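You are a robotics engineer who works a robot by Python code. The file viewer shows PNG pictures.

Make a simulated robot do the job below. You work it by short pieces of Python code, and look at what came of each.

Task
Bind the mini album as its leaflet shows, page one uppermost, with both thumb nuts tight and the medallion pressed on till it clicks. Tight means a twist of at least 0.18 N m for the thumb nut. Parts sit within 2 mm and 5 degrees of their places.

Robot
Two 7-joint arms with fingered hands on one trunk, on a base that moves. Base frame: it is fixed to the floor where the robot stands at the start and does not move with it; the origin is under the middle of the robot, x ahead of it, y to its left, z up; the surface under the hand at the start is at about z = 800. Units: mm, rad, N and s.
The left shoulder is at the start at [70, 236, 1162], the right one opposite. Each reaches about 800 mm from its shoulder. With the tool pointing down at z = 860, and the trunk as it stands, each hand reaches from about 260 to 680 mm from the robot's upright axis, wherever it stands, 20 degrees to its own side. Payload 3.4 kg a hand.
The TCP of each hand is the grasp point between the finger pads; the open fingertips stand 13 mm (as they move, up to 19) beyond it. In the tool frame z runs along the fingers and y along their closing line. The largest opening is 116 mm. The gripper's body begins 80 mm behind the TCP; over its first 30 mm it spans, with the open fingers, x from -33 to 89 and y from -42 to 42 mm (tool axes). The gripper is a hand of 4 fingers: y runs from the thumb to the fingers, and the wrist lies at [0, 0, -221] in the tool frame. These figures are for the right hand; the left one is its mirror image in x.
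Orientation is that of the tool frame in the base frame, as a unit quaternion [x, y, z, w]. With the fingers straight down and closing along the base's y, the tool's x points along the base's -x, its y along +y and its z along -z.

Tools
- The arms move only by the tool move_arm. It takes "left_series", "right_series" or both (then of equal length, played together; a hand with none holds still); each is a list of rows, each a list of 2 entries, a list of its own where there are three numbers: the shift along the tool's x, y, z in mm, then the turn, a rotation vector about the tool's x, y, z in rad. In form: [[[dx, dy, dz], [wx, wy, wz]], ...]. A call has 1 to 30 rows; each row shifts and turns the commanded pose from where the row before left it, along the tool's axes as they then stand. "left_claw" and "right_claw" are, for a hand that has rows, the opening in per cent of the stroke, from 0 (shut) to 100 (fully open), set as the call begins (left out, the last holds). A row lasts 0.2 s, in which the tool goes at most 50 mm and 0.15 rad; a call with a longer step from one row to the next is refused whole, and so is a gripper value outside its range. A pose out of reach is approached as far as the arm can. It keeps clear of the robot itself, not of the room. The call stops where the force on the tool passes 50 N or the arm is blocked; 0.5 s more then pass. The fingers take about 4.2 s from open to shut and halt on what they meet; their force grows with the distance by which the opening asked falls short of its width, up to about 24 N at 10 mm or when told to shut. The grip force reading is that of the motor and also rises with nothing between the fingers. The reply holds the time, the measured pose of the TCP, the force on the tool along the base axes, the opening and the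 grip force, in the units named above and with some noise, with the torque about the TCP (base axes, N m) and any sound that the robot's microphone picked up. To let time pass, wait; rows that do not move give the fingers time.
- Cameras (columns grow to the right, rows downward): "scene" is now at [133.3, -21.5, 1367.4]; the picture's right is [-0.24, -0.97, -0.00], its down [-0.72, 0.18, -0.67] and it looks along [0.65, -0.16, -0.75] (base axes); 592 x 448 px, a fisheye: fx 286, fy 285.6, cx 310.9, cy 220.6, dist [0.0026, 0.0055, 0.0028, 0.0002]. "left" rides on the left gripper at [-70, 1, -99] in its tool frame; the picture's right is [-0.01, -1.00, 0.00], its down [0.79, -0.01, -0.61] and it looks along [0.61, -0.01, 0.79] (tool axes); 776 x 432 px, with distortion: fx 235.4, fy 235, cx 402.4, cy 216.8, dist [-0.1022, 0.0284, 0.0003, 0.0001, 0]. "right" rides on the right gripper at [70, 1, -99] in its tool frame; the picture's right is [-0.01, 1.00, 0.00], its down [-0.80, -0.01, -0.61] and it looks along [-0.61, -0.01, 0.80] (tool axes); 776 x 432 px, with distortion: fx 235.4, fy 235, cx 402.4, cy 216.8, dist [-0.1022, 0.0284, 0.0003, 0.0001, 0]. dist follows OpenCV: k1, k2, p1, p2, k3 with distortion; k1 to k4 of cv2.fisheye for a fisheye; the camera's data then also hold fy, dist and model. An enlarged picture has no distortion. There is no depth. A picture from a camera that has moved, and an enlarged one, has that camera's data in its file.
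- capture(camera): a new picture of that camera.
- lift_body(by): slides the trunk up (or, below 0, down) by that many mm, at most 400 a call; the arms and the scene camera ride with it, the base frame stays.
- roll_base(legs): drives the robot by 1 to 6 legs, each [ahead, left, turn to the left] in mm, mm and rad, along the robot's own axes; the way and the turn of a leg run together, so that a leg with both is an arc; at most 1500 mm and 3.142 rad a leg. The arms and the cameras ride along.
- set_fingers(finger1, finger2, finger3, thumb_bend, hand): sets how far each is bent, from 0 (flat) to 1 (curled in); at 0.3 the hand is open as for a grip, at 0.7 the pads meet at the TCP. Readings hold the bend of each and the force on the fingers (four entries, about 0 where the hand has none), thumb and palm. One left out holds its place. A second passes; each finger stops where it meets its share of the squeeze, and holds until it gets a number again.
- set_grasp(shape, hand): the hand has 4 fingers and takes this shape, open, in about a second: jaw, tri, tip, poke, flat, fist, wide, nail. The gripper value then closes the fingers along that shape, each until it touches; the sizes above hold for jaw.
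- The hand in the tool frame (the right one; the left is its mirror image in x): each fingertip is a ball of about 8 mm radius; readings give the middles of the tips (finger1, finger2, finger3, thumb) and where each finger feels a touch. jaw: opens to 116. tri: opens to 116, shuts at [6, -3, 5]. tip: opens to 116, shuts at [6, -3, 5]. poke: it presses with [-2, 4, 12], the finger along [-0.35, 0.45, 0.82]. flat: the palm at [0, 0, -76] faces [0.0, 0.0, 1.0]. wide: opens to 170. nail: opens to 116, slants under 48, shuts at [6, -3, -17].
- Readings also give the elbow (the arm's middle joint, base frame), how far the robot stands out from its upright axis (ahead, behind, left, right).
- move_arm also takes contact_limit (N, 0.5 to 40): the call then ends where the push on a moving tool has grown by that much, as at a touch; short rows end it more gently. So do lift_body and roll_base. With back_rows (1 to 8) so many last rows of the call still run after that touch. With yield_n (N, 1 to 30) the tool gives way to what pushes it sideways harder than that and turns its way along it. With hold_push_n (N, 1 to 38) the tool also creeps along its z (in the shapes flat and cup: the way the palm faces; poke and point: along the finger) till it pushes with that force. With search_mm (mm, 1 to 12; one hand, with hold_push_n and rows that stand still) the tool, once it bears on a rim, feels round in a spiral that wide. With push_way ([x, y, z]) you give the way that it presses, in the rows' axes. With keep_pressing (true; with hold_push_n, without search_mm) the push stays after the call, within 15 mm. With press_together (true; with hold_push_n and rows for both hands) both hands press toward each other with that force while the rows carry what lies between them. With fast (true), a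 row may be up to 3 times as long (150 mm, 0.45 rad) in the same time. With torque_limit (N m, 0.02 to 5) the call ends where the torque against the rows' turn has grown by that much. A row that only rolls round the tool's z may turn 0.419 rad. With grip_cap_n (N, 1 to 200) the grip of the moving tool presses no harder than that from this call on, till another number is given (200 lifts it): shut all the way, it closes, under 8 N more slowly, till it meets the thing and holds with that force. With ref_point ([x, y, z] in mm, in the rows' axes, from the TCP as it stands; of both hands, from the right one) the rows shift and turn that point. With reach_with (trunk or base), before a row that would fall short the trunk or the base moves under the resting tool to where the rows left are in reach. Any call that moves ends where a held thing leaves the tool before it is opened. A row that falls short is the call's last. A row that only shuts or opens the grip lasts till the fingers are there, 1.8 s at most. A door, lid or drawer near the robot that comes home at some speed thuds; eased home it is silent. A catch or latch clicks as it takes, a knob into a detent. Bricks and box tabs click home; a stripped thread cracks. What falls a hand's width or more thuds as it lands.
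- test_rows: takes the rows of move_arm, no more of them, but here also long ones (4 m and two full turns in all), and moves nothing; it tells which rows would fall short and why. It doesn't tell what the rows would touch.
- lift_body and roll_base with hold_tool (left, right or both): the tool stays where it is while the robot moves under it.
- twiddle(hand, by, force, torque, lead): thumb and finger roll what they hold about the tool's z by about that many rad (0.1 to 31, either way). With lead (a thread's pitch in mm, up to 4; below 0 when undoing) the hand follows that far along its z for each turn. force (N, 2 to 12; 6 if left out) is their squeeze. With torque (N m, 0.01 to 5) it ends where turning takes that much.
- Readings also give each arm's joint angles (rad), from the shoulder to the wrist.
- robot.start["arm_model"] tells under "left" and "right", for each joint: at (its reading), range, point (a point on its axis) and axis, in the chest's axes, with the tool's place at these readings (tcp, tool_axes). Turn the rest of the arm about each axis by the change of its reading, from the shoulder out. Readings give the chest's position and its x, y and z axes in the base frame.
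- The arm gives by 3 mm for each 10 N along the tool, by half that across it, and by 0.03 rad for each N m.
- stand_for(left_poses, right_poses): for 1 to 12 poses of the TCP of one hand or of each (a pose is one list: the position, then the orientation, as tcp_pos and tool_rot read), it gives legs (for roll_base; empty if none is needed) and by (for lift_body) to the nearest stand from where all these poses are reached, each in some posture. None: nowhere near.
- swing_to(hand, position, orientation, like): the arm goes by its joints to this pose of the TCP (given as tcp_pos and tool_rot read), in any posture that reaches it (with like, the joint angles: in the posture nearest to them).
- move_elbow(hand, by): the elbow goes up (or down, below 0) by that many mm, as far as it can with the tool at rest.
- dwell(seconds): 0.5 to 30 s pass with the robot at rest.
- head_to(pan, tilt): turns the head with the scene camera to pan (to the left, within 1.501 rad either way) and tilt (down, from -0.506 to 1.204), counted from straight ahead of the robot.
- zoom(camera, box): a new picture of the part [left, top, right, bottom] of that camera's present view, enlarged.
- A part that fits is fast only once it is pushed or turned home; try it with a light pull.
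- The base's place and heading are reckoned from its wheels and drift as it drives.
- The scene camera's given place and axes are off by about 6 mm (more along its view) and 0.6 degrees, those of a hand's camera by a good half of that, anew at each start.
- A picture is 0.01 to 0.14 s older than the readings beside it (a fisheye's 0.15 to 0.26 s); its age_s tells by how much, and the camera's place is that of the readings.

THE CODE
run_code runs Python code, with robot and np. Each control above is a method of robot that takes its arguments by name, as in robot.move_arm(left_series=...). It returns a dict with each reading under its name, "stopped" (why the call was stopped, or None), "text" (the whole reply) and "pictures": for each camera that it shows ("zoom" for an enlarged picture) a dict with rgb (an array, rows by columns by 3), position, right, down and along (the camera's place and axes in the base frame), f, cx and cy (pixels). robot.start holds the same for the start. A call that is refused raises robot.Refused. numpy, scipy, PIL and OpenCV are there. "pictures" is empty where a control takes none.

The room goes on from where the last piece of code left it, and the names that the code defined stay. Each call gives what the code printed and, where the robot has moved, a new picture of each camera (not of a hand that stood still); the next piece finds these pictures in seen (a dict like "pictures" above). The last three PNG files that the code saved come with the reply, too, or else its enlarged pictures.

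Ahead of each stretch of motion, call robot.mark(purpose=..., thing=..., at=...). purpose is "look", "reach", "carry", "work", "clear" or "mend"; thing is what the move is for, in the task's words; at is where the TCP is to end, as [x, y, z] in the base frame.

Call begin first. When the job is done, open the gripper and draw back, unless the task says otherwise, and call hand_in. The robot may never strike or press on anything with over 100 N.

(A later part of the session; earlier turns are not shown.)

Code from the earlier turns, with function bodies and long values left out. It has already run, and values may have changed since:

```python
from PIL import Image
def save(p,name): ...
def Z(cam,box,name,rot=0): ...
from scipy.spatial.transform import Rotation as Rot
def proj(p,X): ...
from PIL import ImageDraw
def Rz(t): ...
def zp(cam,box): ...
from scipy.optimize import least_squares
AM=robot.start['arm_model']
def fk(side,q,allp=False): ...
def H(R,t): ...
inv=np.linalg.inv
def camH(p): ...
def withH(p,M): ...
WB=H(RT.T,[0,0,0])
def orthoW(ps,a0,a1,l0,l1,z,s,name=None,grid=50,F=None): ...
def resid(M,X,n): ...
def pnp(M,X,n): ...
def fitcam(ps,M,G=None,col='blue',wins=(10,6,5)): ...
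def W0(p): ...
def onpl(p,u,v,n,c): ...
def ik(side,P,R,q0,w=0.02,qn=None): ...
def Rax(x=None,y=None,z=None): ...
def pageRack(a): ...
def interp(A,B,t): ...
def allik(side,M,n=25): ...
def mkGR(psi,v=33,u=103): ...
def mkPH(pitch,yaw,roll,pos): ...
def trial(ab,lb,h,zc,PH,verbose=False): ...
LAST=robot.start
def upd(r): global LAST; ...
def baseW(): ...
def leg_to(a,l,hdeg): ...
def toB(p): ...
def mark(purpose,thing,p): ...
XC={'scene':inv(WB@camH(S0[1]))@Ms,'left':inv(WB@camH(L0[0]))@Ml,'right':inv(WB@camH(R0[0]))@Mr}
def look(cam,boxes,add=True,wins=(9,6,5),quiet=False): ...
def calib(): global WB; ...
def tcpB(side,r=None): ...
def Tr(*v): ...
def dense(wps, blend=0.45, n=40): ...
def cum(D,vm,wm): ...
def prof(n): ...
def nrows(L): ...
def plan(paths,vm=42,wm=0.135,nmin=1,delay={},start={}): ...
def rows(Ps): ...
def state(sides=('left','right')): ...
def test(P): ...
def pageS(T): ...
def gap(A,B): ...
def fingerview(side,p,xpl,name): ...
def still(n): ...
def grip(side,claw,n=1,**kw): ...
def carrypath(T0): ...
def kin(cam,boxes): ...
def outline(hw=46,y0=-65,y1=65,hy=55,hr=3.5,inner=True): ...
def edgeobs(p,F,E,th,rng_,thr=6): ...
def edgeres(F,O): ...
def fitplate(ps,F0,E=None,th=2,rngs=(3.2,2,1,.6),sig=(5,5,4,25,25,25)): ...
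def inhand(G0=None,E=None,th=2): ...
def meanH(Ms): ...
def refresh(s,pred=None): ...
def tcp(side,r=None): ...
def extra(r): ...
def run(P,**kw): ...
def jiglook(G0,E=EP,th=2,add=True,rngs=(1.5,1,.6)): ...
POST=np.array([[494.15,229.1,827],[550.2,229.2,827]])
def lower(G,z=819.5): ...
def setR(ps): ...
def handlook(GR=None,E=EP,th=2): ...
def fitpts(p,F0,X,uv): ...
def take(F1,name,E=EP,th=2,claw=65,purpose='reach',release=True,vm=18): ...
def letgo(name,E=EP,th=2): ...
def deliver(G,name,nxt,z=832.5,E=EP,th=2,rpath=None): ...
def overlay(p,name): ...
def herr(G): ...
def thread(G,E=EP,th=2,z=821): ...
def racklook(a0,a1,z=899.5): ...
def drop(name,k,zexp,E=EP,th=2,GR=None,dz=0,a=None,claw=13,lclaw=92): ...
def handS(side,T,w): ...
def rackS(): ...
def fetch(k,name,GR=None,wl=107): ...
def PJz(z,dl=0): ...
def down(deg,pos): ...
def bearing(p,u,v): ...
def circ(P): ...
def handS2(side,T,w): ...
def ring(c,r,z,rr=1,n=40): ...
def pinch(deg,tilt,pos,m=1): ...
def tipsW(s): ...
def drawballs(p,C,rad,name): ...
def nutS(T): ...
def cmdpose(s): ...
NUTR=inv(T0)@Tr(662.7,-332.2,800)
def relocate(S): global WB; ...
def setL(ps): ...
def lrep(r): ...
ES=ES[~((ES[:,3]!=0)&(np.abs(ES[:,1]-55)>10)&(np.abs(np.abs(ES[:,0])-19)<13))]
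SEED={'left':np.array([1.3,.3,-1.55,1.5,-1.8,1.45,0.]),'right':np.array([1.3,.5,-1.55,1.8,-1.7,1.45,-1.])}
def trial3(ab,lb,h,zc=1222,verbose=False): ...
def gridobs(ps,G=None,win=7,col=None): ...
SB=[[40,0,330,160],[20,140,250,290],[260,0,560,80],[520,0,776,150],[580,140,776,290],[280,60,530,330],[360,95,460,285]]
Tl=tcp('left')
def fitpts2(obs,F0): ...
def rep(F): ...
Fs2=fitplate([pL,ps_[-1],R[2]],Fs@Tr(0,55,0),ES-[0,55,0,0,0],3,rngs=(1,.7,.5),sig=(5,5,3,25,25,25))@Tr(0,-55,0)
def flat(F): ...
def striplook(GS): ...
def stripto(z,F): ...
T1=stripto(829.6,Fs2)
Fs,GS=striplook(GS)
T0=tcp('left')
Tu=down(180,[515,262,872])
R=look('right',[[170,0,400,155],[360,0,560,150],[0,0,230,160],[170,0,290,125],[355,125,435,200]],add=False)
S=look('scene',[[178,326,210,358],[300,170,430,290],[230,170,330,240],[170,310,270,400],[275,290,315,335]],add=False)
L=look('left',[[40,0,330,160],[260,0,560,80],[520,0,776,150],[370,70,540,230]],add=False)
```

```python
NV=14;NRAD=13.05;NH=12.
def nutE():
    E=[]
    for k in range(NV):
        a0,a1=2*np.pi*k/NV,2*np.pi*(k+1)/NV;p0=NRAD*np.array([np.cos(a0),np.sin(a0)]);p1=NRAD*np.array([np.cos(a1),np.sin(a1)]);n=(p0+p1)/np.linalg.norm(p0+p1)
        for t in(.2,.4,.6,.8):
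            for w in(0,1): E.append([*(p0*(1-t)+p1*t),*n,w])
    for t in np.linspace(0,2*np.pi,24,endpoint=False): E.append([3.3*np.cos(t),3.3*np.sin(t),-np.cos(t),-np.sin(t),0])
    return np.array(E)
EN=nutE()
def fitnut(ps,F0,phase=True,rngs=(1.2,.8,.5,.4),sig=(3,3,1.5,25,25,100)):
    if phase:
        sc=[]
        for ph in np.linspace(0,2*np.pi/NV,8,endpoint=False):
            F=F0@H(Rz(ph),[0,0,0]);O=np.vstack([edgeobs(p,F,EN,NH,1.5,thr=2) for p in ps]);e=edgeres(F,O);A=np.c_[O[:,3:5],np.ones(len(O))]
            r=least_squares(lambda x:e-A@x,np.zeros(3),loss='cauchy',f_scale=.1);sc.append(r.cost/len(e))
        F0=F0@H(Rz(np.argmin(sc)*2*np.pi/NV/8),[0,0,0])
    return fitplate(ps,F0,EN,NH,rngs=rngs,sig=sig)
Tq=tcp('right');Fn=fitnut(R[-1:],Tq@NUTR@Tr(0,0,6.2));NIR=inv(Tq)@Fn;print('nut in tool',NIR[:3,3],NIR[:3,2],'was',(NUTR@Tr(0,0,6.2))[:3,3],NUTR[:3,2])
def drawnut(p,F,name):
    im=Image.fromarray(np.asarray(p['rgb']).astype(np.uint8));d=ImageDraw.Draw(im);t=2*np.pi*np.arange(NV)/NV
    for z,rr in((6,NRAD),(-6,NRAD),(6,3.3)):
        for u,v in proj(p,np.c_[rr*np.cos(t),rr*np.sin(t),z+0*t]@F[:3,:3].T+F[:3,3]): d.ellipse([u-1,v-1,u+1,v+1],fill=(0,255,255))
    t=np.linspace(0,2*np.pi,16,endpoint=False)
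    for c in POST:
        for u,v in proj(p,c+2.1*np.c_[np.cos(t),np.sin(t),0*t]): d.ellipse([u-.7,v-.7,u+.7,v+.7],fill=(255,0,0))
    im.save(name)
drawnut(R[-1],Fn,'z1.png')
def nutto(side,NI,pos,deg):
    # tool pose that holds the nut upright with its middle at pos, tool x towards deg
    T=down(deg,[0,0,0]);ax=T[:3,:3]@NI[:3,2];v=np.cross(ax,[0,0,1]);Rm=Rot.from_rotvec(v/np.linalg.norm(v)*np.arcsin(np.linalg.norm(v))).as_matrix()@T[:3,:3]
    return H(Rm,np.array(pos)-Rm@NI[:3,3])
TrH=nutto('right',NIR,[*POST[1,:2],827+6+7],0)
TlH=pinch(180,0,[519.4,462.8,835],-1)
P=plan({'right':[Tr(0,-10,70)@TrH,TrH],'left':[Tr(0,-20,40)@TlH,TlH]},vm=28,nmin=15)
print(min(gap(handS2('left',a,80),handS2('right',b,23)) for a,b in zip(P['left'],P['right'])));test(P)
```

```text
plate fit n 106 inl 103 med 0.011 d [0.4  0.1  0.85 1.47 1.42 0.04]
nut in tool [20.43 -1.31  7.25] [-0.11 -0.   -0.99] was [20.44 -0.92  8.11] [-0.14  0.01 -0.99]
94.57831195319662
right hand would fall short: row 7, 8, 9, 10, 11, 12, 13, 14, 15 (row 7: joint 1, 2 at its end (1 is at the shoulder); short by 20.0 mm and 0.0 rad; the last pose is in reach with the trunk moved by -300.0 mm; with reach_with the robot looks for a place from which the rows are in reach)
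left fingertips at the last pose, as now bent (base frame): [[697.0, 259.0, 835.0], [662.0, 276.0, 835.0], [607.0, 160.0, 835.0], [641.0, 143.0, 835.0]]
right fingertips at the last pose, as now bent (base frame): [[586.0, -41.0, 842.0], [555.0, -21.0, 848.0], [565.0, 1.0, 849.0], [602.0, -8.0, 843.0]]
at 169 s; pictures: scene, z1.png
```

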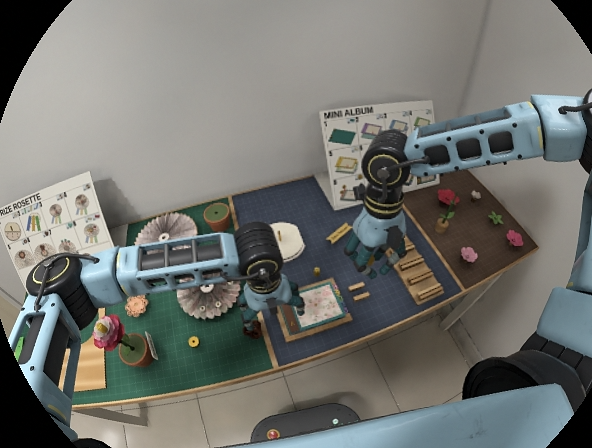

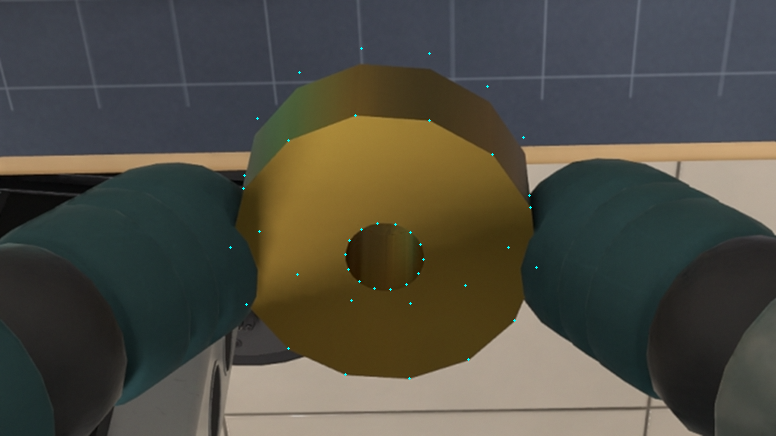

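```python
Tq=tcp('right');Tend=nutto('right',NIR,[*POST[1,:2],825],0)
for wp in[(450,0,900),(430,-30,900),(420,-60,930),(410,-60,880),(430,-110,900),(400,0,900),(390,-40,950),(450,-150,900),(380,50,900),(490,60,860)]:
    W1=Tq.copy();W1[:3,3]=wp
    P=plan({'right':[W1,Tr(-10,-40,40)@TrH,Tend]},vm=40)
    print(wp,len(P['right']),robot.test_rows(right_series=rows(P['right']))['text'].split('\n')[0][:170])
```

```text
(450, 0, 900) 12 right hand would fall short: row 7, 8, 9, 10, 11 (row 7: joint 1, 2 at its end (1 is at the shoulder); short by 33.0 mm and 0.0 rad; the last pose is in reach with the tr
(430, -30, 900) 13 right hand would fall short: row 8, 9, 10, 11, 12 (row 8: joint 1, 2 at its end (1 is at the shoulder); short by 32.0 mm and 0.0 rad; the last pose is in reach with the t
(420, -60, 930) 14 right hand would fall short: row 9, 10, 11, 12, 13 (row 9: joint 1, 2 at its end (1 is at the shoulder); short by 29.0 mm and 0.0 rad; the last pose is in reach with the 
(410, -60, 880) 14 right hand would fall short: row 9, 10, 11, 12, 13 (row 9: joint 1, 2 at its end (1 is at the shoulder); short by 30.0 mm and 0.0 rad; the last pose is in reach with the 
(430, -110, 900) 15 right hand would fall short: row 10, 11, 12, 13, 14 (row 10: joint 1, 2 at its end (1 is at the shoulder); short by 26.0 mm and 0.0 rad; the last pose is in reach with th
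(400, 0, 900) 13 right hand would fall short: row 8, 9, 10, 11, 12 (row 8: joint 1, 2 at its end (1 is at the shoulder); short by 34.0 mm and 0.0 rad; the last pose is in reach with the t
(390, -40, 950) 14 right hand would fall short: row 9, 10, 11, 12, 13 (row 9: joint 1, 2 at its end (1 is at the shoulder); short by 27.0 mm and 0.0 rad; the last pose is in reach with the 
(450, -150, 900) 17 right hand would fall short: row 12, 13, 14, 15, 16 (row 12: joint 1, 2 at its end (1 is at the shoulder); short by 36.0 mm and 0.0 rad; the last pose is in reach with th
(380, 50, 900) 12 right hand would fall short: row 7, 8, 9, 10, 11 (row 7: joint 1, 2 at its end (1 is at the shoulder); short by 29.0 mm and 0.0 rad; the last pose is in reach with the tr
(490, 60, 860) 11 right hand would fall short: row 5, 6, 7, 8, 9, 10 (row 5: joint 1, 2 at its end (1 is at the shoulder); short by 18.0 mm and 0.0 rad; the last pose is in reach with the
at 169 s; pictures: scene
```

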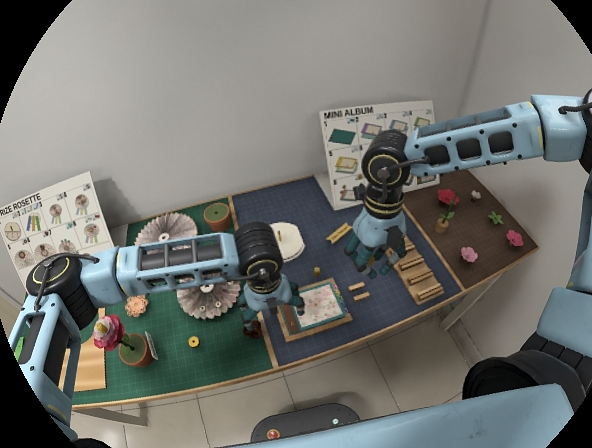

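```python
mark('reach','thumb nut',[500,463,815])
run(plan({'left':[Tr(0,-20,40)@TlH,TlH]},vm=24,nmin=13),left_claw=31,grip_cap_n=8)
Ts=Tr(-5,-40,85)@TrH;TB=inv(WB)@Ts
C=baseW()@Tr(3,0,1222);T=inv(C)@Ts;q,e,mg=ik('right',T[:3,3],T[:3,:3],SEED['right']);print(q,e,mg)
mark('carry','thumb nut',TrH[:3,3])
try:
    r=upd(robot.swing_to(hand='right',position=[float(v) for v in TB[:3,3]],orientation=[float(v) for v in Rot.from_matrix(TB[:3,:3]).as_quat()],like=[float(v) for v in q]));refresh('right',Ts);state();extra(r)
except robot.Refused as ex: print('refused',ex)
L=look('left',[[40,0,330,160],[260,0,560,80],[520,0,776,150],[340,100,470,200]],add=False);setL(L);orthoW(L[-1:],500,545,440,485,812.3,10,'z3.png',grid=5)
```

```text
left 13 rows; err [ 0.39  1.32 -0.25  0.07  0.07  0.04]
left pos [500.01 464.12 840.25] z [-0. -0. -1.] x [-1.  0.  0.] w 35.0 gf 0.1 F [ 0.04 -0.31 -0.1 ] ff [0.0, 0.1, 0.1, 0.0, 0.0, 0.1] q [ 1.23  1.04 -1.77  2.17 -2.    1.27 -0.27]
>> right_touch: [[18.0, 12.0, 4.9], -, -, [20.9, -13.7, 3.9]]
[ 1.58  0.54 -1.8   1.83 -1.51  1.4  -0.4 ] 4.481306381179819e-05 0.6108624138301717
refused it found no way there; nothing moved
left 49 0.115 dpos [-0.29 -0.46  0.14] drot [ 0.2   0.03 -0.  ]
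at 172 s; pictures: scene, left, z3.png
```

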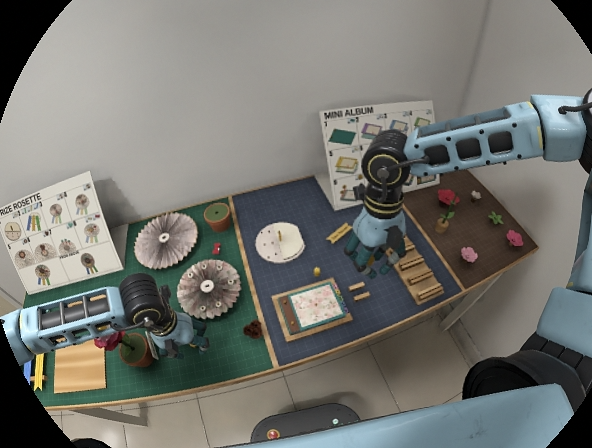

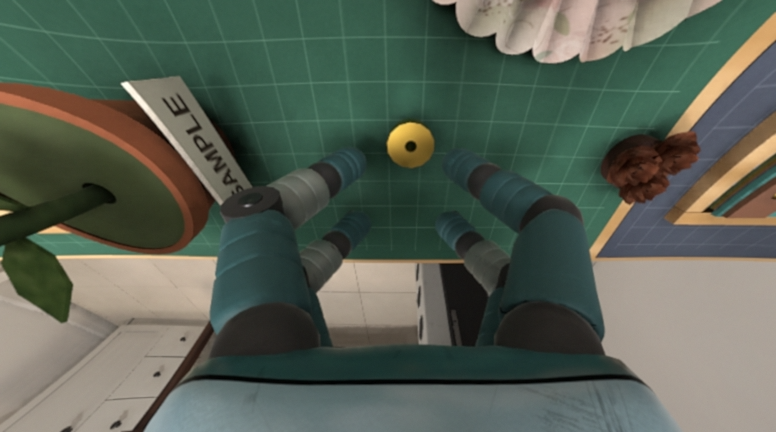

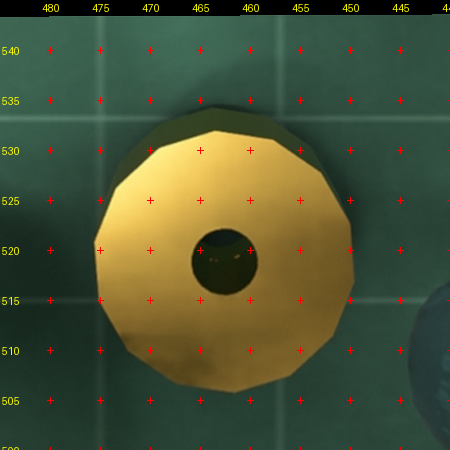

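```python
q0=np.array(LAST['right_joint angles'])
for zc in(1222,1150,1100,1060):
    row=[]
    for st in[(132,301,-6),(132,350,-6),(132,400,-6),(132,450,-6),(132,340,8),(132,301,20),(80,301,-6)]:
        T=inv(H(Rz(np.radians(st[2])),[st[0],st[1],zc]))@Tend;q,e,mg=ik('right',T[:3,3],T[:3,:3],q0);row.append(round(mg if e<.01 else -e,2) if q[1]>1.57 else 9)
    print(zc,row)
# joint-space swings from a start on the right to an end near the post
for st in[None,(450,-60,950),(440,-150,950),(440,-230,950)]:
    for en in[(520,190,930),(470,60,930),(450,-60,950),(440,-150,950)]:
        A=Tq.copy();B=Tq.copy();B[:3,3]=en
        if st: A[:3,3]=st
        T=inv(C)@A;qa,e1,_=ik('right',T[:3,3],T[:3,:3],q0);T2=inv(C)@B;qb,e2,_=ik('right',T2[:3,3],T2[:3,:3],SEED['right'])
        X=np.array([fk('right',qa+(qb-qa)*t)[0] for t in np.linspace(0,1,21)]);Ln=np.linspace(X[0],X[-1],50)
        print(st,en,qa[:3],qb[:3],'dev',np.linalg.norm(X[:,None]-Ln[None],axis=2).min(1).max().round(),'sink',(min(X[0,2],X[-1,2])-X[:,2].min()).round())
```

```text
1222 [np.float64(-1.05), np.float64(-0.78), np.float64(-0.53), np.float64(-0.32), np.float64(-0.23), np.float64(0.0), np.float64(-1.22)]
1150 [np.float64(-0.72), np.float64(-0.44), np.float64(-0.18), np.float64(0.0), np.float64(0.04), np.float64(0.17), np.float64(-0.89)]
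1100 [np.float64(-0.55), np.float64(-0.27), np.float64(0.0), np.float64(0.08), np.float64(0.12), np.float64(0.28), np.float64(-0.73)]
1060 [np.float64(-0.45), np.float64(-0.17), np.float64(0.0), np.float64(0.11), np.float64(0.15), np.float64(0.28), np.float64(-0.64)]
None (520, 190, 930) [-0.86  2.35  0.7 ] [ 1.57  0.52 -1.8 ] dev 161.0 sink 1.0
None (470, 60, 930) [-0.86  2.35  0.7 ] [ 1.47  1.05 -1.71] dev 175.0 sink 2.0
None (450, -60, 950) [-0.86  2.35  0.7 ] [ 1.27  1.42 -1.43] dev 103.0 sink 0.0
None (440, -150, 950) [-0.86  2.35  0.7 ] [-0.25  1.89 -0.1 ] dev 35.0 sink 0.0
(450, -60, 950) (520, 190, 930) [-0.57  2.05  0.23] [ 1.57  0.52 -1.8 ] dev 40.0 sink 26.0
(450, -60, 950) (470, 60, 930) [-0.57  2.05  0.23] [ 1.47  1.05 -1.71] dev 42.0 sink 14.0
(450, -60, 950) (450, -60, 950) [-0.57  2.05  0.23] [ 1.27  1.42 -1.43] dev 68.0 sink 7.0
(450, -60, 950) (440, -150, 950) [-0.57  2.05  0.23] [-0.25  1.89 -0.1 ] dev 5.0 sink 0.0
(440, -150, 950) (520, 190, 930) [-0.26  1.91 -0.11] [ 1.57  0.52 -1.8 ] dev 52.0 sink 40.0
(440, -150, 950) (470, 60, 930) [-0.26  1.91 -0.11] [ 1.47  1.05 -1.71] dev 38.0 sink 23.0
(440, -150, 950) (450, -60, 950) [-0.26  1.91 -0.11] [ 1.27  1.42 -1.43] dev 27.0 sink 14.0
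(440, -150, 950) (440, -150, 950) [-0.26  1.91 -0.11] [-0.25  1.89 -0.1 ] dev 0.0 sink 0.0
(440, -230, 950) (520, 190, 930) [-0.41  1.48  0.31] [ 1.57  0.52 -1.8 ] dev 58.0 sink 44.0
(440, -230, 950) (470, 60, 930) [-0.41  1.48  0.31] [ 1.47  1.05 -1.71] dev 34.0 sink 19.0
(440, -230, 950) (450, -60, 950) [-0.41  1.48  0.31] [ 1.27  1.42 -1.43] dev 16.0 sink 8.0
(440, -230, 950) (440, -150, 950) [-0.41  1.48  0.31] [-0.25  1.89 -0.1 ] dev 16.0 sink 0.0
at 172 s; pictures: none, as the robot has not moved
```

```python
def swing(pos):
    Ts=TrH.copy();Ts[:3,3]=pos;TB=inv(WB)@Ts;T=inv(C)@Ts;q,e,mg=ik('right',T[:3,3],T[:3,:3],SEED['right'])
    try:
        r=upd(robot.swing_to(hand='right',position=[float(v) for v in TB[:3,3]],orientation=[float(v) for v in Rot.from_matrix(TB[:3,:3]).as_quat()],like=[float(v) for v in q]));refresh('right',Ts);state();extra(r);return True
    except robot.Refused as ex: print(pos,'refused',ex);return False
for pos in[(520,190,960),(500,120,950),(480,60,950),(460,0,950),(450,-60,950)]:
    if swing(pos): break
a=Z('right',[355,125,435,200],'z1.png')
```

```text
(520, 190, 960) refused it found no way there; nothing moved
(500, 120, 950) refused it found no way there; nothing moved
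left pos [500.26 465.15 839.98] z [-0. -0. -1.] x [-1.  0.  0.] w 35.0 gf 0.1 F [-0.32 -0.49  0.7 ] ff [0.1, 0.0, 0.0, 0.0, 0.0, 0.1] q [ 1.25  1.04 -1.78  2.17 -2.    1.26 -0.26]
right pos [479.85  60.53 950.  ] z [-0.11  0.   -0.99] x [ 0.99 -0.   -0.11] w 20.2 gf 3.4 F [-0.22  0.45 -0.1 ] ff [3.4, 0.0, 0.0, 0.1, 3.4, 0.0] q [-0.91  2.35  0.66  2.14 -1.27  1.07 -0.65]
>> right_touch: [[17.7, 11.0, 5.6], -, -, [19.2, -12.8, 3.4]]
z1.png 5.66 times; it has an f, cx and cy of its own (436, 776, 3)
at 176 s; pictures: scene, right, z1.png
```

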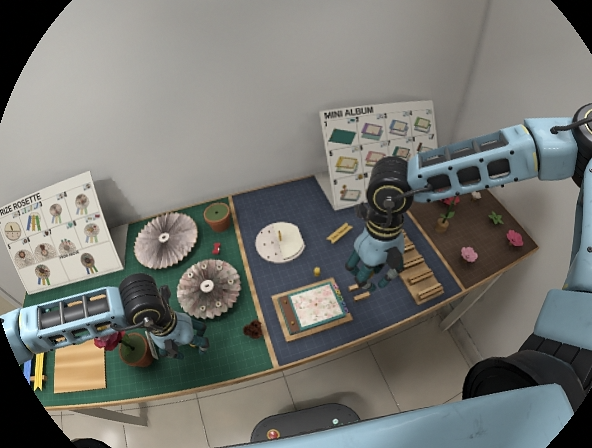

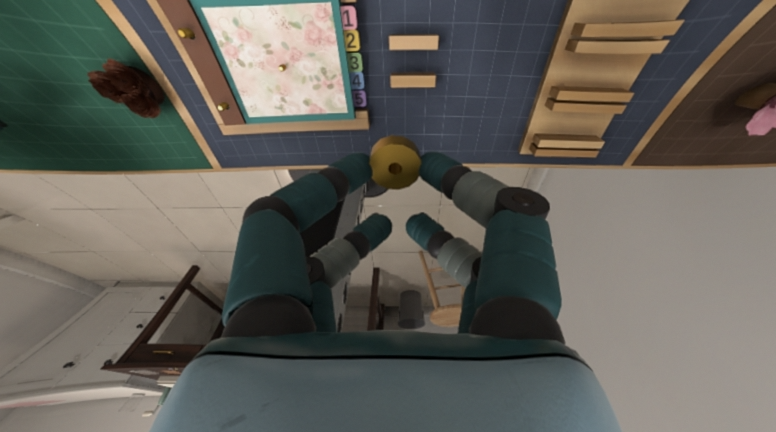

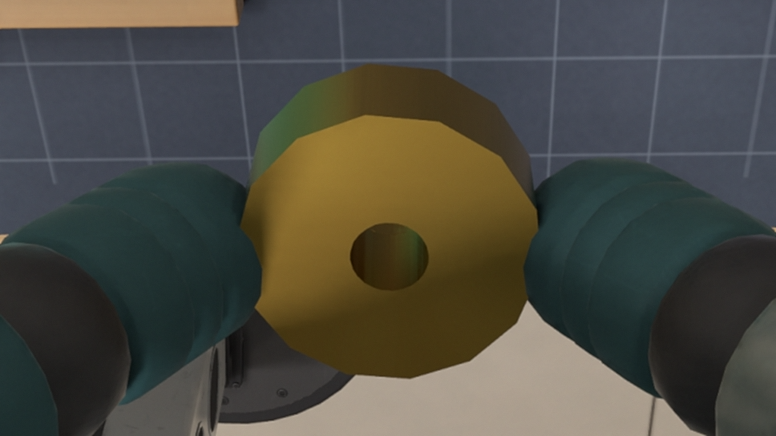

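```python
q0=np.array(LAST['right_joint angles']);rg=np.array(AM['right']['range'])
def ikq1(T,q1,seed):
    def f(x):
        p,r=fk('right',np.r_[q1,x]);return np.r_[(p-T[:3,3])/100,Rot.from_matrix(r@T[:3,:3].T).as_rotvec()*2]
    r=least_squares(f,np.clip(seed[1:],rg[1:,0]+.01,rg[1:,1]-.01),bounds=(rg[1:,0],rg[1:,1]));return np.r_[q1,r.x],np.linalg.norm(r.fun)
def devi(qa,qb):
    F=[fk('right',qa+(qb-qa)*t) for t in np.linspace(0,1,21)];X=np.array([f[0] for f in F]);Ln=np.linspace(X[0],X[-1],50)
    return np.array([np.linalg.norm(X[:,None]-Ln[None],axis=2).min(1).max(),np.linalg.norm(X-np.linspace(X[0],X[-1],21),axis=1).max(),min(X[0,2],X[-1,2])-X[:,2].min(),max(np.degrees(np.arccos(-f[1][2,2])) for f in F)]).round()
B=TrH.copy();B[:3,3]=(528,205,925)
for st in[None,(460,-30,950),(450,-80,950),(440,-130,950)]:
    qa=q0
    if st: A=TrH.copy();A[:3,3]=st;qa,_=ikq1(inv(C)@A,-0.7,q0)
    for q1 in(.7,1.1,1.5,1.9):
        qb,e=ikq1(inv(C)@B,q1,SEED['right']);print(st,qa[:3],qb,round(e,2),devi(qa,qb))
```

```text
None [-0.91  2.35  0.66] [ 0.7   0.32 -0.86  1.83 -2.25  2.01 -0.6 ] 0.13 [201. 260.  61.  15.]
None [-0.91  2.35  0.66] [ 1.1   0.46 -1.29  1.78 -1.87  1.75 -0.42] 0.0 [183. 238.  42.  21.]
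None [-0.91  2.35  0.66] [ 1.5   0.48 -1.73  1.78 -1.57  1.43 -0.38] 0.0 [166. 213.  18.  30.]
None [-0.91  2.35  0.66] [ 1.9   0.33 -2.18  1.78 -1.21  1.08 -0.44] 0.0 [144. 182.   0.  45.]
(460, -30, 950) [-0.7   2.06  0.39] [ 0.7   0.32 -0.86  1.83 -2.25  2.01 -0.6 ] 0.13 [ 89. 173.  62.  16.]
(460, -30, 950) [-0.7   2.06  0.39] [ 1.1   0.46 -1.29  1.78 -1.87  1.75 -0.42] 0.0 [ 71. 145.  45.  22.]
(460, -30, 950) [-0.7   2.06  0.39] [ 1.5   0.48 -1.73  1.78 -1.57  1.43 -0.38] 0.0 [ 55. 116.  25.  31.]
(460, -30, 950) [-0.7   2.06  0.39] [ 1.9   0.33 -2.18  1.78 -1.21  1.08 -0.44] 0.0 [ 63. 100.   5.  44.]
(450, -80, 950) [-0.7   1.76  0.46] [ 0.7   0.32 -0.86  1.83 -2.25  2.01 -0.6 ] 0.13 [ 87. 140.  63.  17.]
(450, -80, 950) [-0.7   1.76  0.46] [ 1.1   0.46 -1.29  1.78 -1.87  1.75 -0.42] 0.0 [ 64. 105.  46.  23.]
(450, -80, 950) [-0.7   1.76  0.46] [ 1.5   0.48 -1.73  1.78 -1.57  1.43 -0.38] 0.0 [45. 71. 28. 31.]
(450, -80, 950) [-0.7   1.76  0.46] [ 1.9   0.33 -2.18  1.78 -1.21  1.08 -0.44] 0.0 [ 77. 130.  12.  44.]
(440, -130, 950) [-0.7   1.55  0.54] [ 0.7   0.32 -0.86  1.83 -2.25  2.01 -0.6 ] 0.13 [ 88. 119.  66.  18.]
(440, -130, 950) [-0.7   1.55  0.54] [ 1.1   0.46 -1.29  1.78 -1.87  1.75 -0.42] 0.0 [64. 81. 48. 24.]
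(440, -130, 950) [-0.7   1.55  0.54] [ 1.5   0.48 -1.73  1.78 -1.57  1.43 -0.38] 0.0 [47. 65. 31. 31.]
(440, -130, 950) [-0.7   1.55  0.54] [ 1.9   0.33 -2.18  1.78 -1.21  1.08 -0.44] 0.0 [ 85. 158.  19.  43.]
at 176 s; pictures: none, as the robot has not moved
```

```python
def swing2(B):
    TB=inv(WB)@B
    for q1 in(1.5,1.7,1.9,1.3):
        qb,e=ikq1(inv(C)@B,q1,SEED['right'])
        try:
            r=upd(robot.swing_to(hand='right',position=[float(v) for v in TB[:3,3]],orientation=[float(v) for v in Rot.from_matrix(TB[:3,:3]).as_quat()],like=[float(v) for v in qb]));refresh('right',B);state();extra(r);return True
        except robot.Refused as ex: print(q1,'refused',ex)
    return False
ok=swing2(B)
if not ok:
    A=TrH.copy();A[:3,3]=(452,-70,950)
    run(plan({'right':[A]},vm=30));ok=swing2(B)
a=Z('right',[355,125,435,200],'z1.png')
```

```text
1.5 refused it found no way there; nothing moved
1.7 refused it found no way there; nothing moved
1.9 refused it found no way there; nothing moved
1.3 refused it found no way there; nothing moved
right 7 rows; err [-0.24  0.66  0.44  0.02 -0.03  0.05]
right pos [451.71 -70.66 949.59] z [-0.11  0.   -0.99] x [ 0.99 -0.   -0.11] w 19.4 gf 3.7 F [-0.63 -0.08  0.4 ] ff [4.0, 0.0, 0.0, 0.0, 3.9, 0.0] q [-0.61  1.86  0.35  2.13 -1.45  1.29 -1.  ]
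>> right_touch: [[18.2, 11.7, 4.1], -, -, [20.2, -13.7, 4.1]]
1.5 refused it found no way there; nothing moved
1.7 refused it found no way there; nothing moved
1.9 refused it found no way there; nothing moved
1.3 refused it found no way there; nothing moved
z1.png 5.66 times; it has an f, cx and cy of its own (436, 776, 3)
at 178 s; pictures: scene, right, z1.png
```

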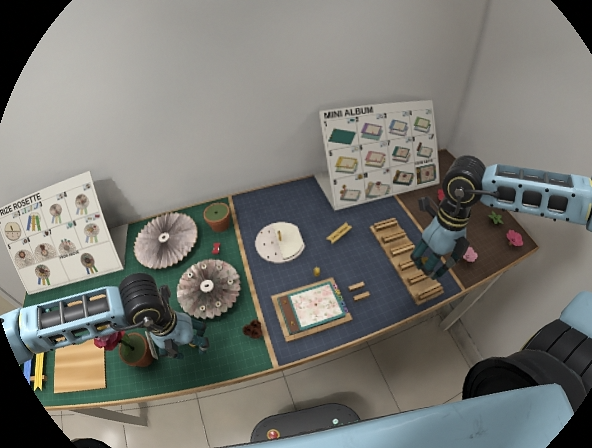

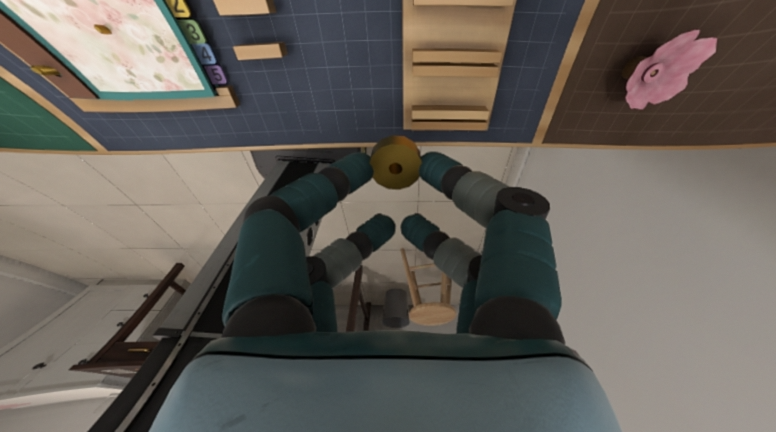

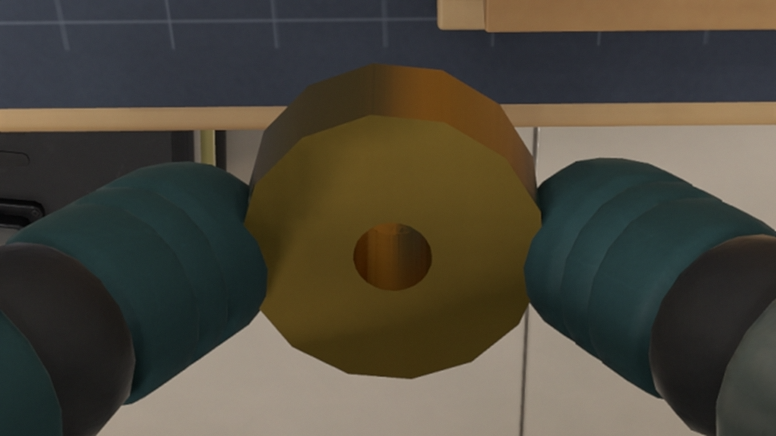

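```python
import time
Tq=tcp('right');cands=[]
for a in(430,410,390):
    for l in(-70,-140,-210):
        for z in(870,950,1030):
            for tl in(-6,8):
                cands.append((np.linalg.norm(np.array([a,l,z])-Tq[:3,3])+np.linalg.norm(np.array([a,l,z])-TrH[:3,3])+(20 if tl>0 else 0),a,l,z,tl))
cands.sort();t0=time.time();good=[]
for c_,a,l,z,tl in cands:
    W1=pinch(0,tl,[a+19,l,z]);P=plan({'right':[W1,W1@Tr(0,-1,0),Tr(-10,-40,40)@TrH,Tend]},vm=40)
    t=robot.test_rows(right_series=rows(P['right']))['text'].split('\n')[0]
    if t.startswith('every'): good.append((a,l,z,tl));print(round(c_),a,l,z,tl,'OK')
print(len(good),time.time()-t0,t)
```

```text
372 430 -70 950 8 OK
399 410 -70 950 8 OK
418 430 -70 870 8 OK
432 410 -70 870 8 OK
451 390 -70 870 8 OK
487 430 -140 950 8 OK
501 410 -140 950 8 OK
501 410 -140 870 -6 OK
510 430 -140 870 8 OK
517 390 -140 870 -6 OK
519 390 -140 950 8 OK
521 410 -140 870 8 OK
537 390 -140 870 8 OK
601 430 -210 950 -6 OK
611 410 -210 950 -6 OK
612 430 -210 870 -6 OK
621 410 -210 870 -6 OK
621 430 -210 950 8 OK
623 390 -210 950 -6 OK
631 410 -210 950 8 OK
632 430 -210 870 8 OK
632 390 -210 870 -6 OK
641 410 -210 870 8 OK
643 390 -210 950 8 OK
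652 390 -210 870 8 OK
25 27.950950384140015 right hand would fall short: row 15, 16, 17, 18, 19 (row 15: joint 1, 2 at its end (1 is at the shoulder); short by 12.0 mm and 0.0 rad; another posture of the arm reaches the last pose; with reach_with the robot looks for a place from which the rows are in reach)
at 178 s; pictures: scene
```

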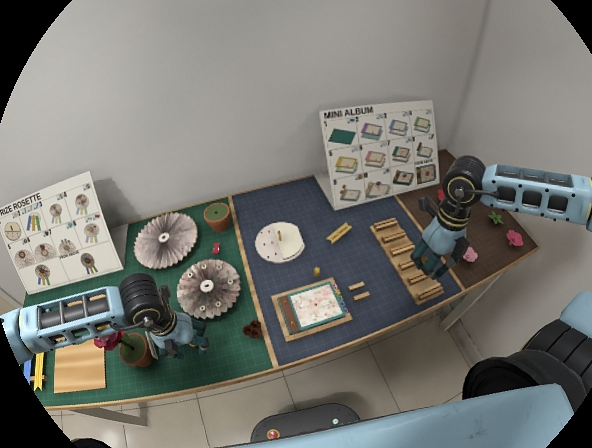

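```python
W1=pinch(0,8,[420+19,-85,920])
P=plan({'right':[W1,W1@Tr(0,-1,0),Tr(-10,-60,50)@TrH,Tr(0,0,12)@TrH]},vm=34,wm=.09)
t=robot.test_rows(right_series=rows(P['right']+[Tend]))['text'];print(t)
mark('carry','thumb nut',TrH[:3,3])
if t.startswith('every'): run(P)
```

```text
every row is in reach
right fingertips at the last pose, as now bent (base frame): [[586.0, -41.0, 827.0], [556.0, -17.0, 835.0], [565.0, 0.0, 835.0], [602.0, -8.0, 829.0]]
right 15 rows; err [ 0.17 -1.19 -0.35  0.02  0.12 -0.19]
right pos [531.03 229.07 861.76] z [-0.11  0.   -0.99] x [ 0.99  0.   -0.11] w 21.1 gf 3.1 F [-0.06 -0.58  0.1 ] ff [3.4, 0.0, 0.1, 0.0, 3.5, 0.1] q [ 0.93  0.34 -1.26  1.65 -2.07  1.71 -0.49]
>> right_touch: [[17.9, 10.5, 5.2], -, -, [19.8, -13.0, 4.4]]
at 182 s; pictures: scene, right, 870_zoom.png
```

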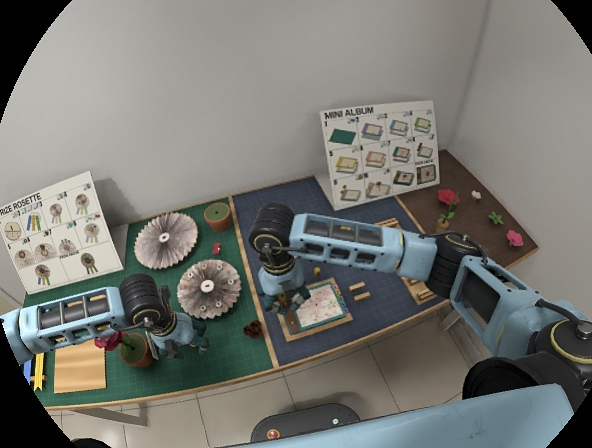

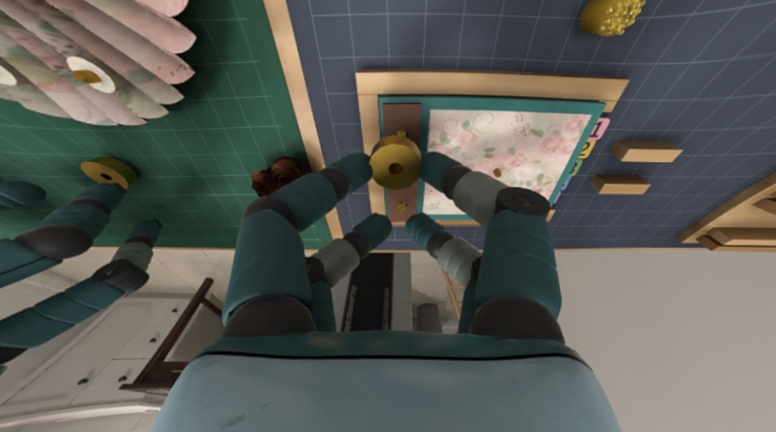

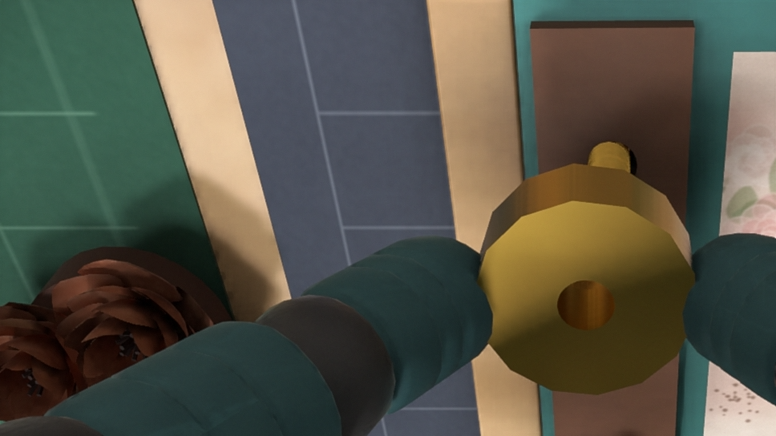

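```python
RBn=[[60,0,330,200],[270,0,560,80],[520,0,776,150],[560,110,776,250],[355,110,445,225]]
LBn=[[130,0,400,150],[330,0,620,150],[480,130,776,260]]
def boxat(cam,X,hw):
    p=kin_full(cam);u,v=proj(p,X);h,w=p['rgb'].shape[:2];return [max(0,u-hw),max(0,v-hw*.7),min(w,u+hw),min(h,v+hw*.7)]
def kin_full(cam):
    p=robot.capture(camera=cam)['pictures'][cam];return withH(p,WB@camH(p)@XC[cam])
R=look('right',RBn,wins=(7,5,4));setR(R)
L=look('left',LBn+[boxat('left',[550,229,843],45)],wins=(7,5,4));setL(L)
S=look('scene',[[300,270,430,370],[230,170,330,240],[170,310,290,400],[275,290,315,335]],add=False)
Fn=tcp('right')@NIR
drawnut(R[-1],Fn,'z1.png');drawnut(L[-1],Fn,'z2.png');drawnut(S[-1],Fn,'z3.png')
```

```text
right 133 0.062 dpos [ 0.31 -0.25  0.29] drot [-0.    0.01 -0.12]
Traceback (most recent call last):
  File "code112", line 9, in <module>
    L=look('left',LBn+[boxat('left',[550,229,843],45)],wins=(7,5,4));setL(L)
  File "code20", line 5, in look
    ps=[zp(cam,b) for b in boxes];N=camH(ps[0]);M0=WB@N@XC[cam]
        ~~^^^^^^^
  File "code7", line 8, in zp
    def zp(cam,box): return robot.zoom(camera=cam, box=[int(b) for b in box])['pictures']['zoom']
                            ~~~~~~~~~~^^^^^^^^^^^^^^^^^^^^^^^^^^^^^^^^^^^^^^^
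Refused: 1569 is not a number from 0 to 776
at 182 s; pictures: 878_zoom.png, 879_zoom.png, 880_zoom.png
```

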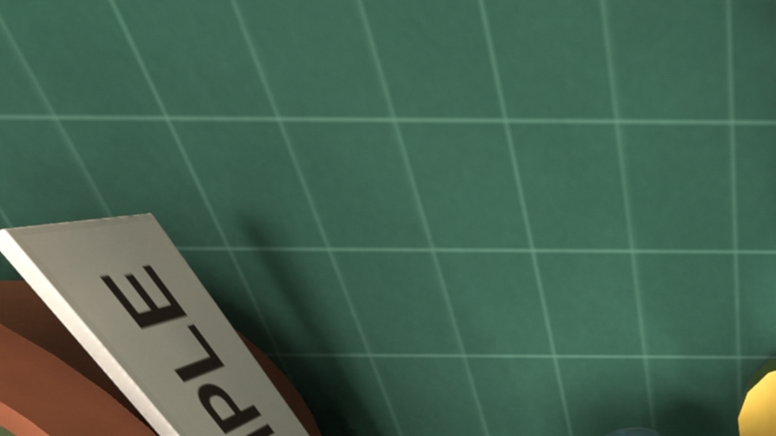

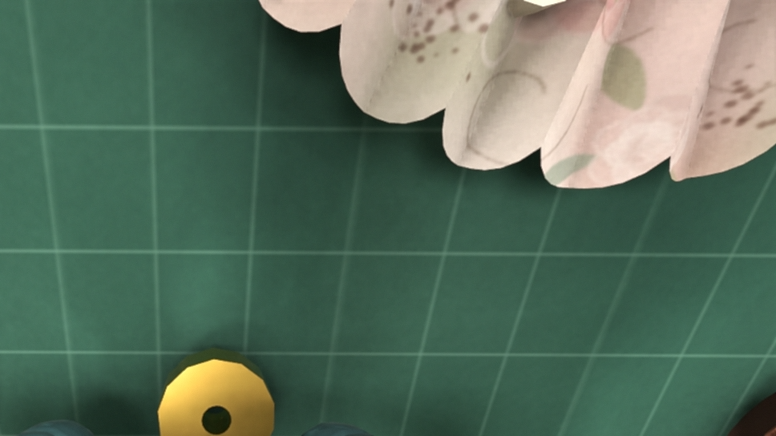

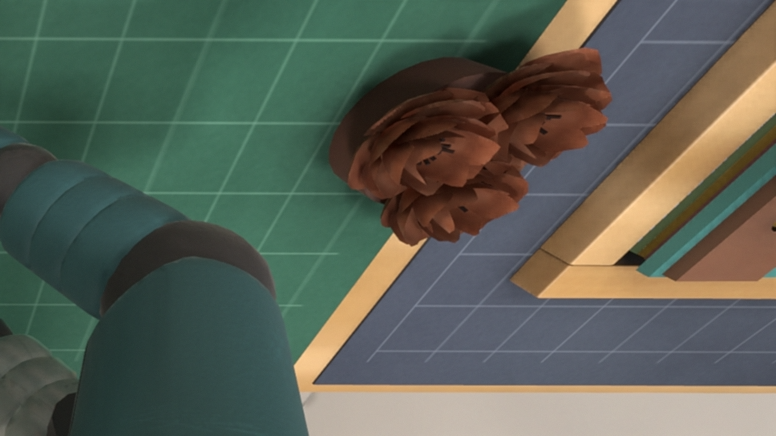

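```python
L=look('left',LBn+[[375,110,445,180]],wins=(7,5,4));setL(L)
S=look('scene',[[300,270,430,370],[230,170,330,240],[170,310,290,400],[178,326,210,358],[275,290,315,335]],add=False)
Rs=withH(zp('right',[75,150,145,200]),camH(R[0]))
NV=15;NH=9.;NRAD=13.1;EN=nutE()
def drawnut(p,F,name):
    im=Image.fromarray(np.asarray(p['rgb']).astype(np.uint8));d=ImageDraw.Draw(im);t=2*np.pi*np.arange(NV)/NV
    for z,rr in((NH/2,NRAD),(-NH/2,NRAD),(NH/2,3.3)):
        for u,v in proj(p,np.c_[rr*np.cos(t),rr*np.sin(t),z+0*t]@F[:3,:3].T+F[:3,3]): d.ellipse([u-1,v-1,u+1,v+1],fill=(0,255,255))
    t=np.linspace(0,2*np.pi,16,endpoint=False)
    for c in POST:
        for u,v in proj(p,c+2.1*np.c_[np.cos(t),np.sin(t),0*t]): d.ellipse([u-.7,v-.7,u+.7,v+.7],fill=(255,0,0))
    im.save(name)
FnL=fitnut([L[-1],S[-2],Rs],Tr(519,462.6,807.8),sig=(3,3,3,1,1,100));print(FnL[:3,3])
drawnut(Rs,FnL,'z2.png');drawnut(L[-1],FnL,'z3.png')
Fn=fitnut(R[-1:],tcp('right')@NIR@Tr(0,0,1.5));NIR=inv(tcp('right'))@Fn;print('nut',Fn[:3,3],Fn[:3,2],'in tool',NIR[:3,3],NIR[:3,2]);drawnut(R[-1],Fn,'z1.png')
```

```text
left 65 0.12 dpos [-2.18  0.39 -0.52] drot [0.01 0.08 0.01]
scene 260 0.089 dpos [-1.38  0.3   0.  ] drot [ 0.08 -0.06 -0.06]
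plate fit n 340 inl 327 med 0.069 d [ 0.06 -0.08  0.78 -0.04  0.11 -0.02]
[519.07 462.53 808.58]
plate fit n 124 inl 122 med 0.064 d [-0.46 -0.16  0.07  0.34 -1.08  1.1 ]
nut [550.99 231.49 854.27] [-0.   -0.02  1.  ] in tool [20.29 -0.83  5.69] [-0.11  0.02 -0.99]
at 182 s; pictures: z2.png, z3.png, z1.png
```

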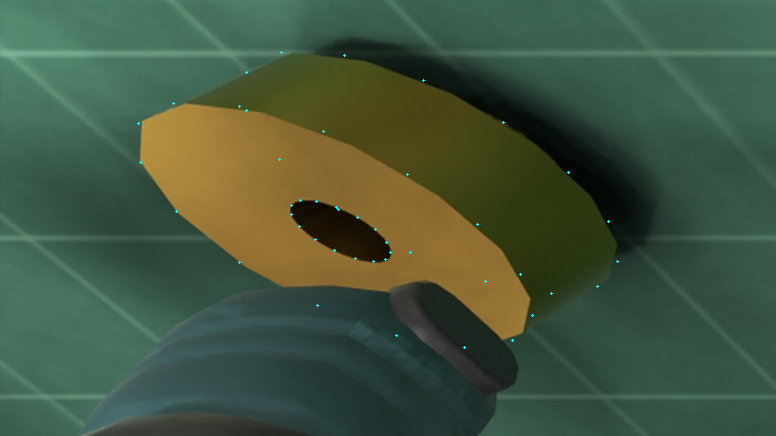

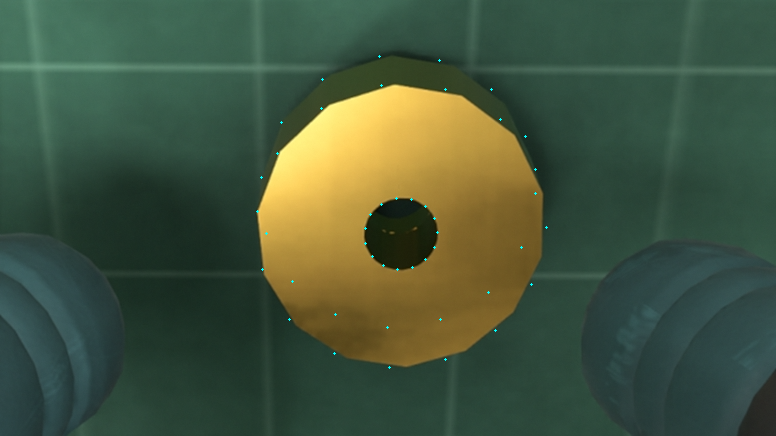

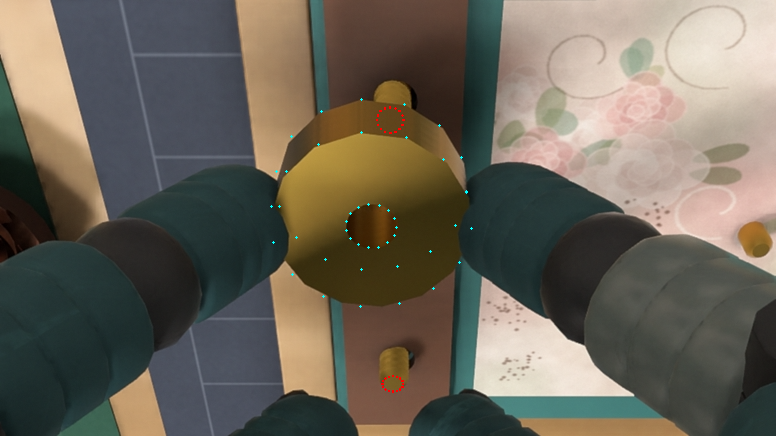

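```python
NV=14;NRAD=13.0;EN=nutE()
FnL=fitnut([L[-1],S[-2],Rs],FnL,sig=(3,3,3,1,1,100));print(FnL[:3,3])
Fn=fitnut(R[-1:],Fn);NIR=inv(tcp('right'))@Fn;print('nut',Fn[:3,3],Fn[:3,2],'in tool',NIR[:3,3],NIR[:3,2])
def nutlook(side,NI,boxes,name='z1.png',phase=False,rngs=(1.2,.8,.5,.4)):
    ps=look(side,boxes,wins=(7,5,4),add=False);(setR if side=='right' else setL)(ps)
    F=fitnut(ps[-1:],tcp(side)@NI,phase=phase,rngs=rngs);NI=inv(tcp(side))@F;print('nut',F[:3,3],'axis',F[:3,2]*57.3,'in tool',NI[:3,3]);drawnut(ps[-1],F,name);return F,NI
T1=nutto('right',NIR,[*POST[1,:2],827+8.5+2],0)
mark('carry','thumb nut',T1[:3,3]-[0,0,4])
run(plan({'right':[T1]},vm=10))
Fn,NIR=nutlook('right',NIR,RBn)
```

```text
plate fit n 314 inl 307 med 0.048 d [ 0.03  0.05 -0.01  0.16 -0.17  0.49]
[519.08 462.6  808.57]
plate fit n 120 inl 117 med 0.014 d [-0.   -0.36  0.49  0.03  0.19 -0.06]
nut [551.34 231.43 854.76] [-0.   -0.02  1.  ] in tool [20.59 -0.77  5.16] [-0.11  0.01 -0.99]
right 4 rows; err [-0.26  1.24 -0.36  0.06 -0.18  0.03]
right pos [530.21 227.29 845.25] z [-0.11 -0.01 -0.99] x [ 0.99 -0.   -0.11] w 21.1 gf 3.5 F [ 0.37  0.4  -0.9 ] ff [3.4, 0.1, 0.0, 0.0, 3.4, 0.0] q [ 0.92  0.34 -1.29  1.62 -2.09  1.69 -0.5 ]
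>> right_touch: [[18.0, 10.6, 4.8], -, -, [19.9, -13.0, 3.9]]
right 108 0.059 dpos [ 1.   -0.57 -0.48] drot [-0.01 -0.06 -0.14]
plate fit n 120 inl 117 med 0.014 d [ 0.01 -0.07  0.13 -0.02 -0.16 -0.07]
nut [550.03 227.58 837.48] axis [ 0.29 -0.33 57.3 ] in tool [20.64 -0.76  5.03]
at 184 s; pictures: scene, right, z1.png
```

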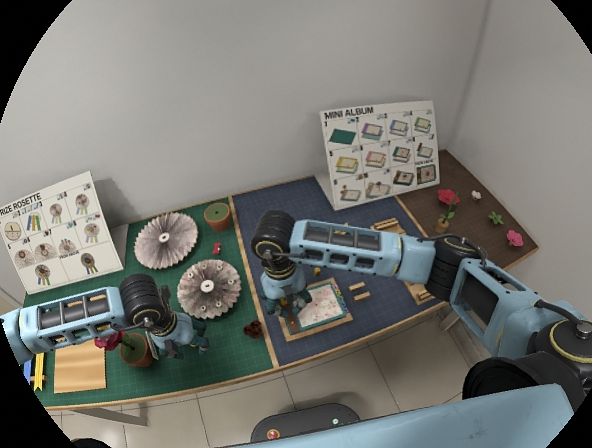

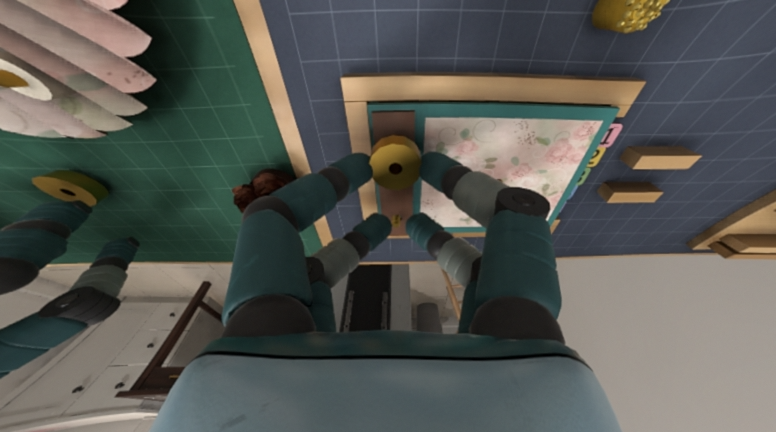

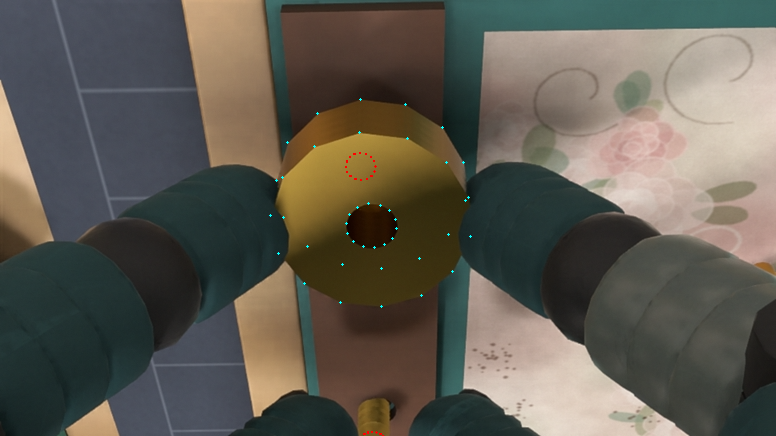

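```python
def seat(side,NI,boxes,k,deg):
    F=tcp(side)@NI
    for i in range(3):
        if np.linalg.norm(F[:2,3]-POST[k,:2])<0.7: break
        run({side:[tcp(side),Tr(*(np.r_[POST[k,:2],836.6]-F[:3,3]))@tcp(side)]});F,NI=nutlook(side,NI,boxes)
    if np.linalg.norm(F[:2,3]-POST[k,:2])>=0.9: print('not centred');return F,NI
    T0=tcp(side);d=np.r_[POST[k,:2],0]-[*F[:2,3],F[2,3]]
    run({side:[T0]+[Tr(*(d*[.6,.6,1]+[0,0,z]))@T0 for z in(835.3,834.3,833.3,832.5)]},contact_limit=2.5);return nutlook(side,NI,boxes,'z2.png')
Fn,NIR=seat('right',NIR,RBn,1,0)
```

```text
right 1 rows; err [-0.03  0.45  0.33  0.01  0.    0.05]
right pos [530.34 228.06 843.62] z [-0.11 -0.01 -0.99] x [ 0.99 -0.   -0.11] w 21.1 gf 3.6 F [-0.28 -0.58 -0.9 ] ff [3.4, 0.1, 0.1, 0.0, 3.4, 0.0] q [ 0.92  0.33 -1.29  1.61 -2.09  1.69 -0.5 ]
>> right_touch: [[18.0, 10.8, 5.3], -, -, [20.4, -12.6, 4.2]]
right 108 0.059 dpos [1.45 0.27 0.61] drot [-0.07  0.12 -0.06]
plate fit n 120 inl 117 med 0.015 d [-0.01  0.03 -0.05  0.04  0.08  0.09]
nut [550.19 229.13 836.32] axis [ 0.35 -0.23 57.3 ] in tool [20.62 -0.76  5.08]
right 4 rows; err [ 0.32  0.17  0.22 -0.   -0.    0.03]
right pos [530.67 228.32 839.64] z [-0.11 -0.01 -0.99] x [ 0.99 -0.   -0.11] w 21.1 gf 3.6 F [ 0.47 -0.99 -1.8 ] ff [3.3, 0.1, 0.0, 0.0, 2.9, 0.0] q [ 0.91  0.33 -1.29  1.6  -2.1   1.68 -0.5 ]
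>> right_touch: [[18.1, 12.1, 5.1], -, -, [20.3, -13.0, 3.9]]
right 97 0.056 dpos [-0.18  0.07  0.39] drot [-0.07 -0.01 -0.07]
plate fit n 120 inl 116 med 0.013 d [-0.13 -0.01 -0.23 -0.51  0.28 -0.1 ]
nut [550.62 229.26 831.6 ] axis [-0.09  0.13 57.3 ] in tool [20.63 -0.64  5.31]
at 186 s; pictures: scene, right, z1.png, z2.png
```

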